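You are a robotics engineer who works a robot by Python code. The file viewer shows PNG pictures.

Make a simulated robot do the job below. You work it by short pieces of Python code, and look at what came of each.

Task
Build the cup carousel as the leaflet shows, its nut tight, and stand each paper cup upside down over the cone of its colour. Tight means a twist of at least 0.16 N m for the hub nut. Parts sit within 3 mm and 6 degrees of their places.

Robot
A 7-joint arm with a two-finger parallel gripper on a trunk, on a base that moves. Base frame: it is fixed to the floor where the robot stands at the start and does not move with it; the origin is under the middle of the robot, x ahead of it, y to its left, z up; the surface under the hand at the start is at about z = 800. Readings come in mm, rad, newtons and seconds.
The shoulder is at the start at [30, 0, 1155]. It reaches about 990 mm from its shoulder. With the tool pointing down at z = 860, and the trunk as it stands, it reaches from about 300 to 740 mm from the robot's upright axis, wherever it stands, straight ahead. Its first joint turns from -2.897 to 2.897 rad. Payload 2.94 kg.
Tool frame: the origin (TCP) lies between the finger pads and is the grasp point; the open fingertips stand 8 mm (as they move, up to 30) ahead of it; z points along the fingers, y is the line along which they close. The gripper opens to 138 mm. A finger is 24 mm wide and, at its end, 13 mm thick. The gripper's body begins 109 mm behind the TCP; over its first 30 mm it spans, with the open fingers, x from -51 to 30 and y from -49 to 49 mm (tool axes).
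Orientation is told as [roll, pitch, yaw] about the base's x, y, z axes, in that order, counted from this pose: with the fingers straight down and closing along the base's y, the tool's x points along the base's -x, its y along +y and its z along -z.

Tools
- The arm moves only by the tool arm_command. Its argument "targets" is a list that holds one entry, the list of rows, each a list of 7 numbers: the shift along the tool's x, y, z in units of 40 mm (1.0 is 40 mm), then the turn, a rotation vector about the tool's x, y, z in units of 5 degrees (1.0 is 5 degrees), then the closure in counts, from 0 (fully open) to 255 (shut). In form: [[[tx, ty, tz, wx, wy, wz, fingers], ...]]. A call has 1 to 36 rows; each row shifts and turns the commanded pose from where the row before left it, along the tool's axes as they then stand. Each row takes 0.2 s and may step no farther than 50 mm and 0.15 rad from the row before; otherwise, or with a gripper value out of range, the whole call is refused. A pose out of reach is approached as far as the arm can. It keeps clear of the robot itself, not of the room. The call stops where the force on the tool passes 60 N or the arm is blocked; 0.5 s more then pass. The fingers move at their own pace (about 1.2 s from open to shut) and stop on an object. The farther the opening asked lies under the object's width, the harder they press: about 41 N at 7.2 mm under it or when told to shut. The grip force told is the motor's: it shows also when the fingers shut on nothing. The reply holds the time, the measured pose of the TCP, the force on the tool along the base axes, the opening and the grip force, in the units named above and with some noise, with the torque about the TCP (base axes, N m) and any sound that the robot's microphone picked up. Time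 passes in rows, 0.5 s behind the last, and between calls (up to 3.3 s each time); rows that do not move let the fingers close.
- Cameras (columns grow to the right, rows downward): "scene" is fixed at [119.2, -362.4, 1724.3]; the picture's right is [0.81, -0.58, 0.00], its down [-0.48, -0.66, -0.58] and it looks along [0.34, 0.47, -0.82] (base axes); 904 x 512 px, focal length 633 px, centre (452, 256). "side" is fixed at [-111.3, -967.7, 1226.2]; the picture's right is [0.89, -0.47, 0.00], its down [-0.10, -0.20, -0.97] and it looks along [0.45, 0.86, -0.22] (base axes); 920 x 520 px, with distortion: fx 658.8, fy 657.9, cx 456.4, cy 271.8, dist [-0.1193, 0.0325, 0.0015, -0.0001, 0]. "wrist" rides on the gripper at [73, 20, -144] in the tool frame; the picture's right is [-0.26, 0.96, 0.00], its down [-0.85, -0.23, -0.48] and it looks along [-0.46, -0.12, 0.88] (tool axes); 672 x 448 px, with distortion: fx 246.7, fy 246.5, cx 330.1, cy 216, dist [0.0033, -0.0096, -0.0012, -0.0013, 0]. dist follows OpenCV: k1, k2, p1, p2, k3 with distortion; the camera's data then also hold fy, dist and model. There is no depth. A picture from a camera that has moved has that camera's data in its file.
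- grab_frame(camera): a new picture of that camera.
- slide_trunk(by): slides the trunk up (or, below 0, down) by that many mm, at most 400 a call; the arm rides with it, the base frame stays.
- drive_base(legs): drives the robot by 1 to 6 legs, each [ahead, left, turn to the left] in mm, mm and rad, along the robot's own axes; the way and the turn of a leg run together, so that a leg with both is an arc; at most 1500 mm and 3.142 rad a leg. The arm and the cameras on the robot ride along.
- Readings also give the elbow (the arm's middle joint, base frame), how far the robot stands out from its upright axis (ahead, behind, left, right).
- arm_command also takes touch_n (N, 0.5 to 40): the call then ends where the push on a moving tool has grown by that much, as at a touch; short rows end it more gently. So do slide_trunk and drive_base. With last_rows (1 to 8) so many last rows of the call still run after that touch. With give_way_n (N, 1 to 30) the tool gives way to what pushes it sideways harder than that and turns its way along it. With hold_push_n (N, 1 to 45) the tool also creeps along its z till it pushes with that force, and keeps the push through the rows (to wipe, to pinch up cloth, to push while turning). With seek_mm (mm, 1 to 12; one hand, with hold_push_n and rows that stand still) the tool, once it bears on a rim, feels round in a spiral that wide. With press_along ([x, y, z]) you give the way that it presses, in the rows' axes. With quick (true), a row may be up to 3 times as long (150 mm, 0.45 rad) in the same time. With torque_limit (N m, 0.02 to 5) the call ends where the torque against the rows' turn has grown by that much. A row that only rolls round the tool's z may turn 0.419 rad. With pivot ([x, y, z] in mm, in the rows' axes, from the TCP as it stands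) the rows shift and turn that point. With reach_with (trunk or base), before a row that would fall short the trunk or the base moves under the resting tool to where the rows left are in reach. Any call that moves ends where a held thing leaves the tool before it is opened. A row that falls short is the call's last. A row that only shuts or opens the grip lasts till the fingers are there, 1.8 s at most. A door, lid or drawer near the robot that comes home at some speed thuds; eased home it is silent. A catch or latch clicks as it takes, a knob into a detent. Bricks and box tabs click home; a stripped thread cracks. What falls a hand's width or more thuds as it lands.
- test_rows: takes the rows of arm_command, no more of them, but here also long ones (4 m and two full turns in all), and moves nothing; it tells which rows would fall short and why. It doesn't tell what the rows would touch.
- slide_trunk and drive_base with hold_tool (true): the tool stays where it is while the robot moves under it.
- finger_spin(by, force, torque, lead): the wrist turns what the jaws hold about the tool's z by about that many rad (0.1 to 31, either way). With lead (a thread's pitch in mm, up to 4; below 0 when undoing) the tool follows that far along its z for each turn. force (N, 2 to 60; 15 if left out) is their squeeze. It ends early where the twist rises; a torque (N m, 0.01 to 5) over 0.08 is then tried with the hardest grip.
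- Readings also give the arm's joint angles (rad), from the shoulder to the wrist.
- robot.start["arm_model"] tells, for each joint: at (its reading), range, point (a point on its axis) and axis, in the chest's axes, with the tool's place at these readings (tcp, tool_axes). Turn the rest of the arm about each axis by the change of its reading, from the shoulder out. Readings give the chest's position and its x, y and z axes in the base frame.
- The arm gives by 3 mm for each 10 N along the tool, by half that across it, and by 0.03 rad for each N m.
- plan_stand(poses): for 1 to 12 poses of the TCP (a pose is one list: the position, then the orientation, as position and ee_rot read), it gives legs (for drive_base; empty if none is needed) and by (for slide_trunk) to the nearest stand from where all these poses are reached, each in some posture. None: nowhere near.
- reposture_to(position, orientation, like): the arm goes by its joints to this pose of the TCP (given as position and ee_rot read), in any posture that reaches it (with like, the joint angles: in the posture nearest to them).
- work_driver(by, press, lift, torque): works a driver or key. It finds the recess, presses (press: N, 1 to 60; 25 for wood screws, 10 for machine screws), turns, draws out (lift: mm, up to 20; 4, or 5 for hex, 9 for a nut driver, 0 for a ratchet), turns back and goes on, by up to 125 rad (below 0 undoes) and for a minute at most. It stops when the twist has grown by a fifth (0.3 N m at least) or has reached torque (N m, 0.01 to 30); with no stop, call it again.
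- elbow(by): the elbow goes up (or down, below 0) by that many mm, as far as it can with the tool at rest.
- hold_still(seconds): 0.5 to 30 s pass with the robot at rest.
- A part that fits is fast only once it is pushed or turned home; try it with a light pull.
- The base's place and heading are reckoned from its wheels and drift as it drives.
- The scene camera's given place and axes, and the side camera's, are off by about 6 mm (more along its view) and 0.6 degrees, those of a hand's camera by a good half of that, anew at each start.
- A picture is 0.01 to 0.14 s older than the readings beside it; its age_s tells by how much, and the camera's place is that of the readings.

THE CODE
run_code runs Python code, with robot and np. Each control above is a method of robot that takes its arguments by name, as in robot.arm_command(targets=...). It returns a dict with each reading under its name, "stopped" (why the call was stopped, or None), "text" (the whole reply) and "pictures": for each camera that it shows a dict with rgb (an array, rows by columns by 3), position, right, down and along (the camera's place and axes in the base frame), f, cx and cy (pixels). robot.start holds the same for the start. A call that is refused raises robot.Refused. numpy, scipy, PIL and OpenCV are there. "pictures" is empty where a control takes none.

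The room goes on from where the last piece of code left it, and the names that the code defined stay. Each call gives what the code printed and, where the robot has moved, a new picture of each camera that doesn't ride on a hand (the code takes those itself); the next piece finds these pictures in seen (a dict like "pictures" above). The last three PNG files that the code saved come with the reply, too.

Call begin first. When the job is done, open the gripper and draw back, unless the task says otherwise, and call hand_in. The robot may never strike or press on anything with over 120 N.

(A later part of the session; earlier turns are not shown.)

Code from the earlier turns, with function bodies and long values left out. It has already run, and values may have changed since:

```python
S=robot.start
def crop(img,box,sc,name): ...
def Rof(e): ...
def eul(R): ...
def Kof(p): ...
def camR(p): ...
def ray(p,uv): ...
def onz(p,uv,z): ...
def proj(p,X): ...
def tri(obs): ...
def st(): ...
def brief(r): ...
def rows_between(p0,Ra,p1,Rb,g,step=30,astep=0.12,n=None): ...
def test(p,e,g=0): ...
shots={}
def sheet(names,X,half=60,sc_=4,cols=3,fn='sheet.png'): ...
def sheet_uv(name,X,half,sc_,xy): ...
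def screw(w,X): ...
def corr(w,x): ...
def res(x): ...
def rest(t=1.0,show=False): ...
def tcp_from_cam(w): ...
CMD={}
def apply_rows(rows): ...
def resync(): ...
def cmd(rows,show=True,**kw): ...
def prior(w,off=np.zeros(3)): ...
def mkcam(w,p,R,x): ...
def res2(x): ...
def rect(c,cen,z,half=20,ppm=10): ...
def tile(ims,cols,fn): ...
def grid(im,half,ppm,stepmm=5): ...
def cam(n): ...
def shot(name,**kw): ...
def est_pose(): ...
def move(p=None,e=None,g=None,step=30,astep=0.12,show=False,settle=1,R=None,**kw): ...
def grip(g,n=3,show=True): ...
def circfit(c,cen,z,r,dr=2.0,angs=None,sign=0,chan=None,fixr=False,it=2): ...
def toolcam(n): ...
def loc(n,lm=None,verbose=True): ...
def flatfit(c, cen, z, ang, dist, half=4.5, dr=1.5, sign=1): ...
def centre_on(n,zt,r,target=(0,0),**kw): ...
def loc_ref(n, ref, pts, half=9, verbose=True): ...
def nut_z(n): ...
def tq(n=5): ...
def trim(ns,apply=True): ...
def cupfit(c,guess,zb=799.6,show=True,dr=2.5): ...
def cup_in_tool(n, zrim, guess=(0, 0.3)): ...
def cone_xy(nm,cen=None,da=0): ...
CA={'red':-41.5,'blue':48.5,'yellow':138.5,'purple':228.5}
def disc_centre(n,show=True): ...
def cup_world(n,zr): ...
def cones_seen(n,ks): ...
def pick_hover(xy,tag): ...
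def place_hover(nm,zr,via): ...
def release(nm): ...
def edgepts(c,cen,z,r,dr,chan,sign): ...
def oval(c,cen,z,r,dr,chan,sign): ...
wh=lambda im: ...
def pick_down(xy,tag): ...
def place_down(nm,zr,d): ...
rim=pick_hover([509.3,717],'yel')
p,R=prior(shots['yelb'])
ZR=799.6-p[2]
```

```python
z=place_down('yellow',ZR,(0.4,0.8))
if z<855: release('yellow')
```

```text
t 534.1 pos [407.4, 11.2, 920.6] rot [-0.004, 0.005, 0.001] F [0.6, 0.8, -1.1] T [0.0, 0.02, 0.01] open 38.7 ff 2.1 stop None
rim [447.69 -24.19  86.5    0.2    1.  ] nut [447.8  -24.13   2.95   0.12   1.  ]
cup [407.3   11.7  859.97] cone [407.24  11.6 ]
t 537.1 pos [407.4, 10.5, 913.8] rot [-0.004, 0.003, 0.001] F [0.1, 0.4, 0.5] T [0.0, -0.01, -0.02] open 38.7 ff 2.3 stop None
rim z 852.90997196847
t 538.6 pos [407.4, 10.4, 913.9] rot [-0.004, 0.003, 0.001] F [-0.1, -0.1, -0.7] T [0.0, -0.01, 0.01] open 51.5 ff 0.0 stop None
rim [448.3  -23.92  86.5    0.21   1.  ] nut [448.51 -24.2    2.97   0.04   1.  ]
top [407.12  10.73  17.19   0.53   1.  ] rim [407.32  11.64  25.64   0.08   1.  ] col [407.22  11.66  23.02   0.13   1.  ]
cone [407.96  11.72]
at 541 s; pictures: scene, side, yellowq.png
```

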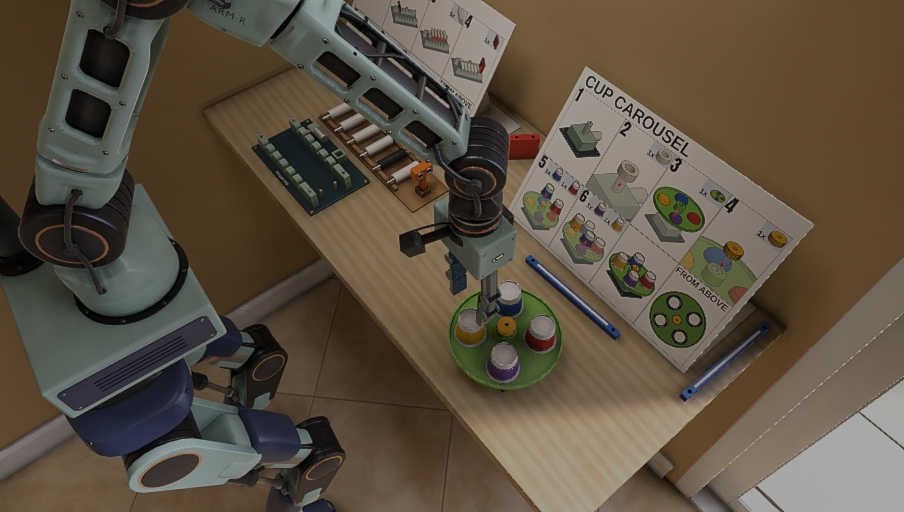

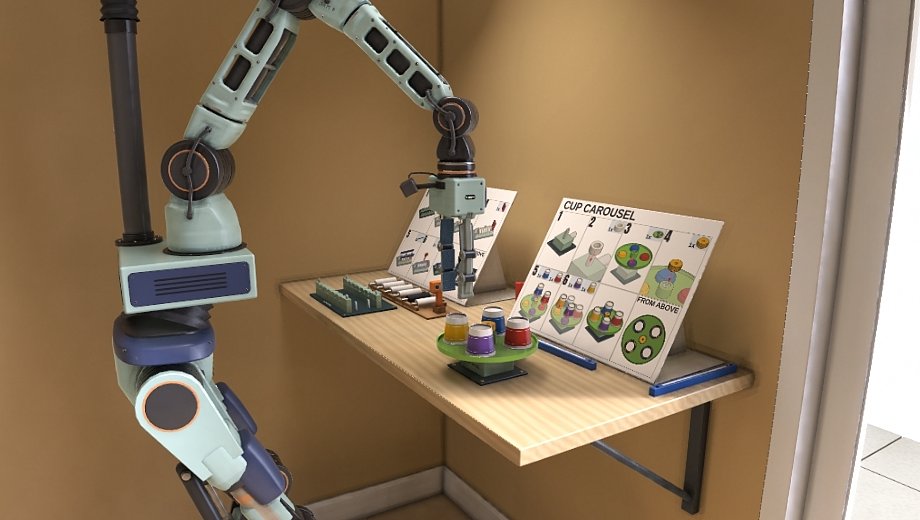

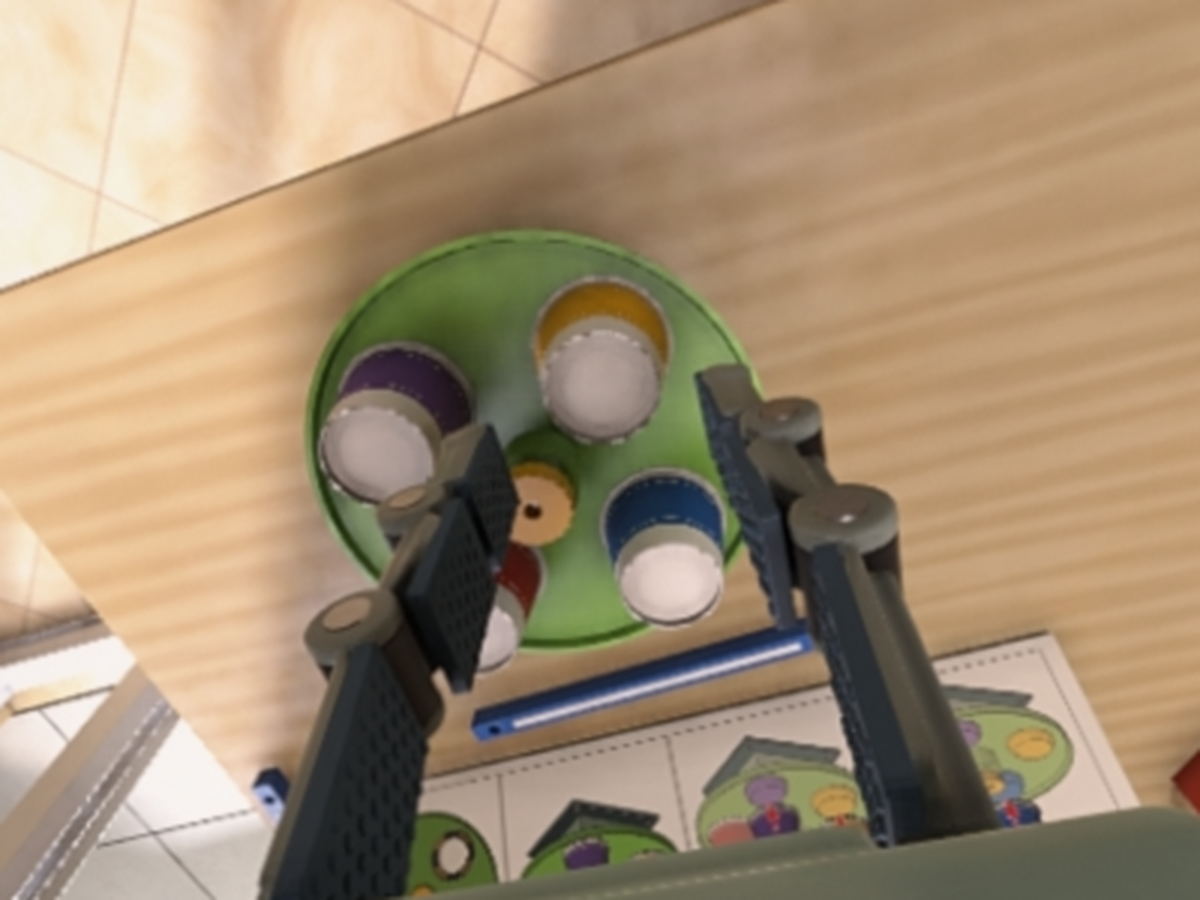

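```python
move([410,10,990],g=0); move([500,-44,975]); shot('z0',sc_=3,box=(130,0,530,300),n=5)
rim,nut=disc_centre('z0'); cc=(rim[:2]+nut[:2])/2
for k in CA:
    t=cone_xy(k,cc); top,r_,col=cupfit(cam('z0'),t,zb=853.4,show=False); print(k,'rim off',r_[:2]-t,'r',r_[2],'top off',top[:2]-t)
move([440,120,1060]); move([410,330,1120]); rest(2,True)
a=S['pictures']['scene']['rgb']; b=robot.grab_frame(camera='scene')['pictures']['scene']['rgb']
tile([b,np.clip(np.abs(a.astype(int)-b)*3,0,255).astype(np.uint8)],1,'t.png')
s=robot.grab_frame(camera='side')['pictures']['side']['rgb']; crop(s,(420,290,560,400),7,'sd.png')
```

```text
rim [447.85 -25.49  86.5    0.22   0.98] nut [447.56 -25.44   3.54   0.02   1.  ]
red rim off [-0.7  -0.21] r 25.430274835831145 top off [-1.68  0.18]
blue rim off [0.67 0.38] r 25.691907798044348 top off [-2.74 -1.36]
yellow rim off [-0.04 -0.35] r 25.226529994168786 top off [-0.2  -0.05]
purple rim off [-0.52  0.31] r 25.438568853655294 top off [-0.66  0.19]
t 550.7 pos [408.0, 328.0, 1122.0] rot [-0.004, 0.003, -0.001] F [-0.1, -0.5, 0.1] T [-0.04, -0.01, 0.0] open 137.8 ff 0.0 stop None
at 551 s; pictures: scene, side, z0.png, t.png, sd.png
```

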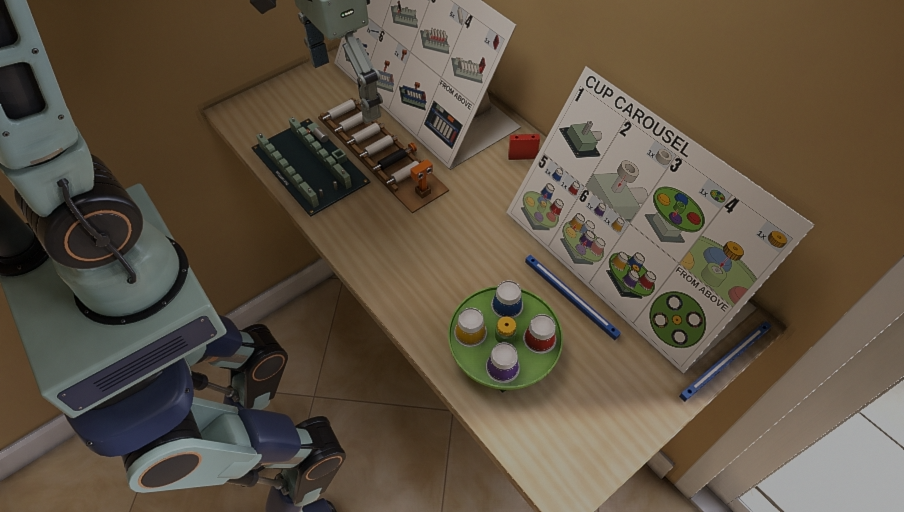

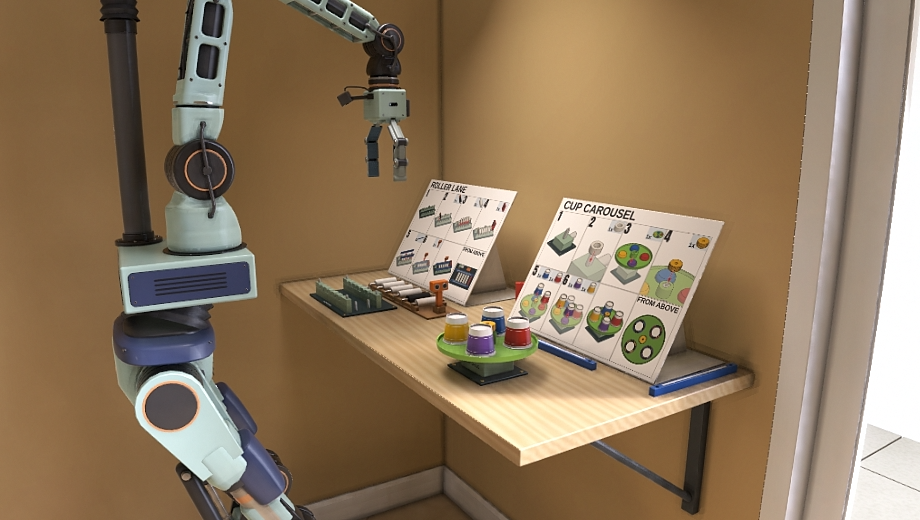

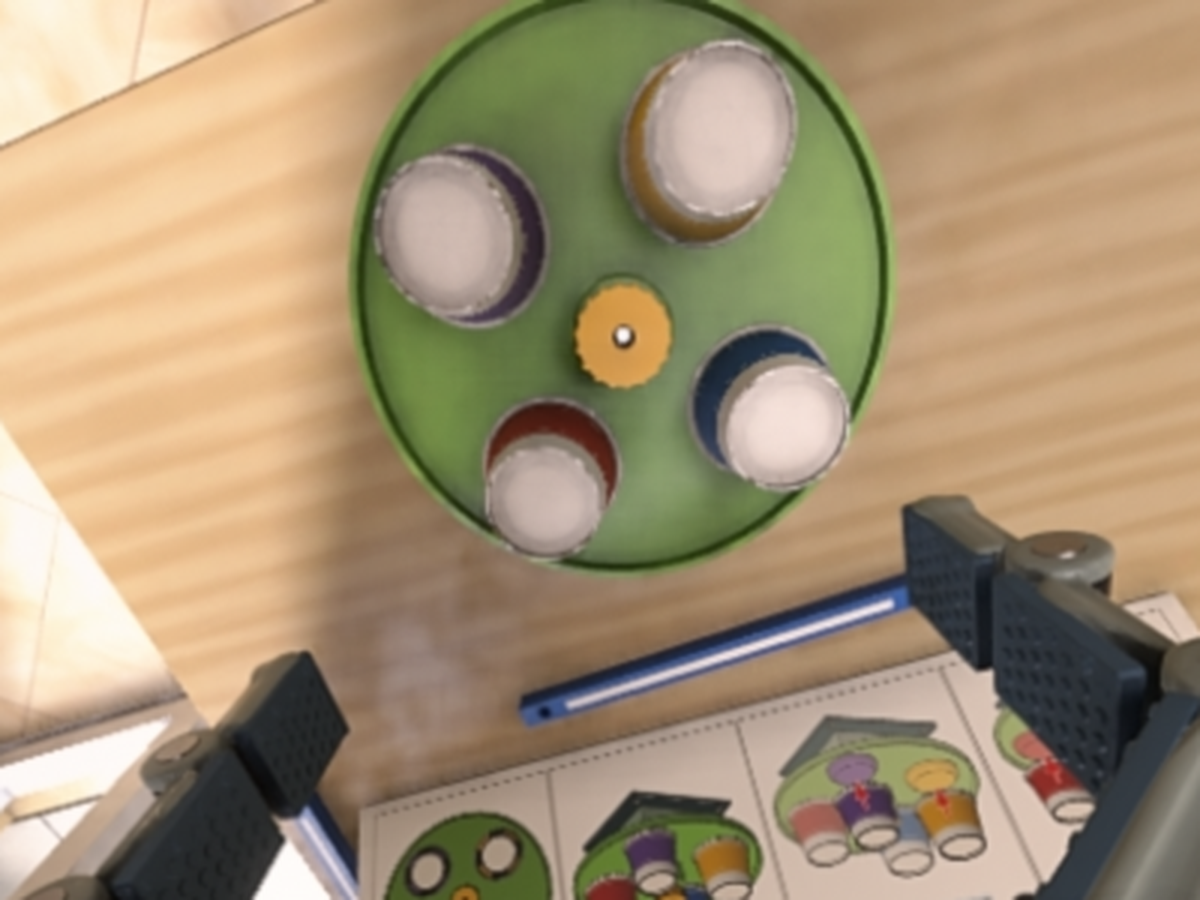

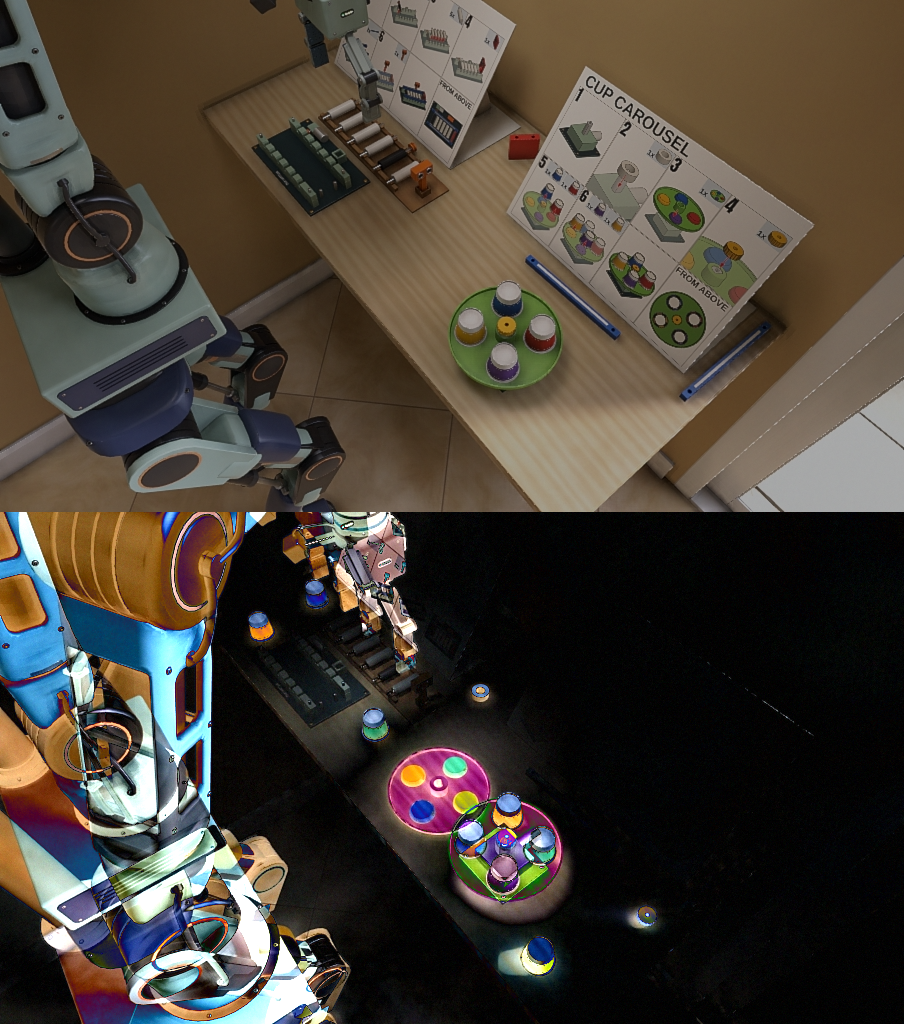

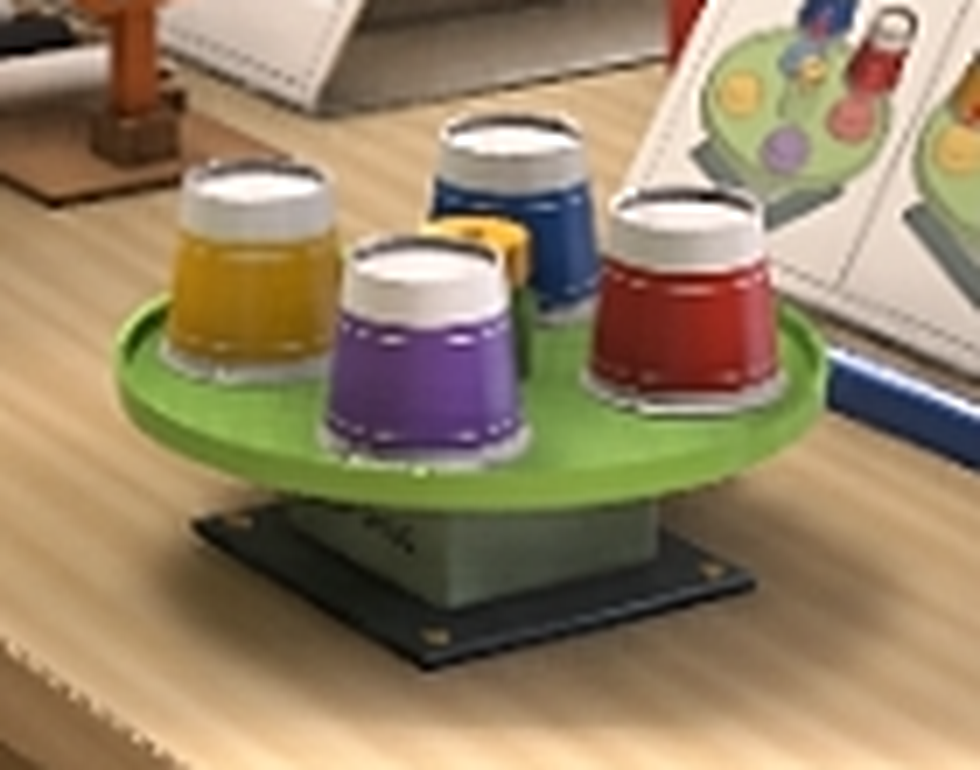

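Request:
hand_in()

```text
Handed in.
```

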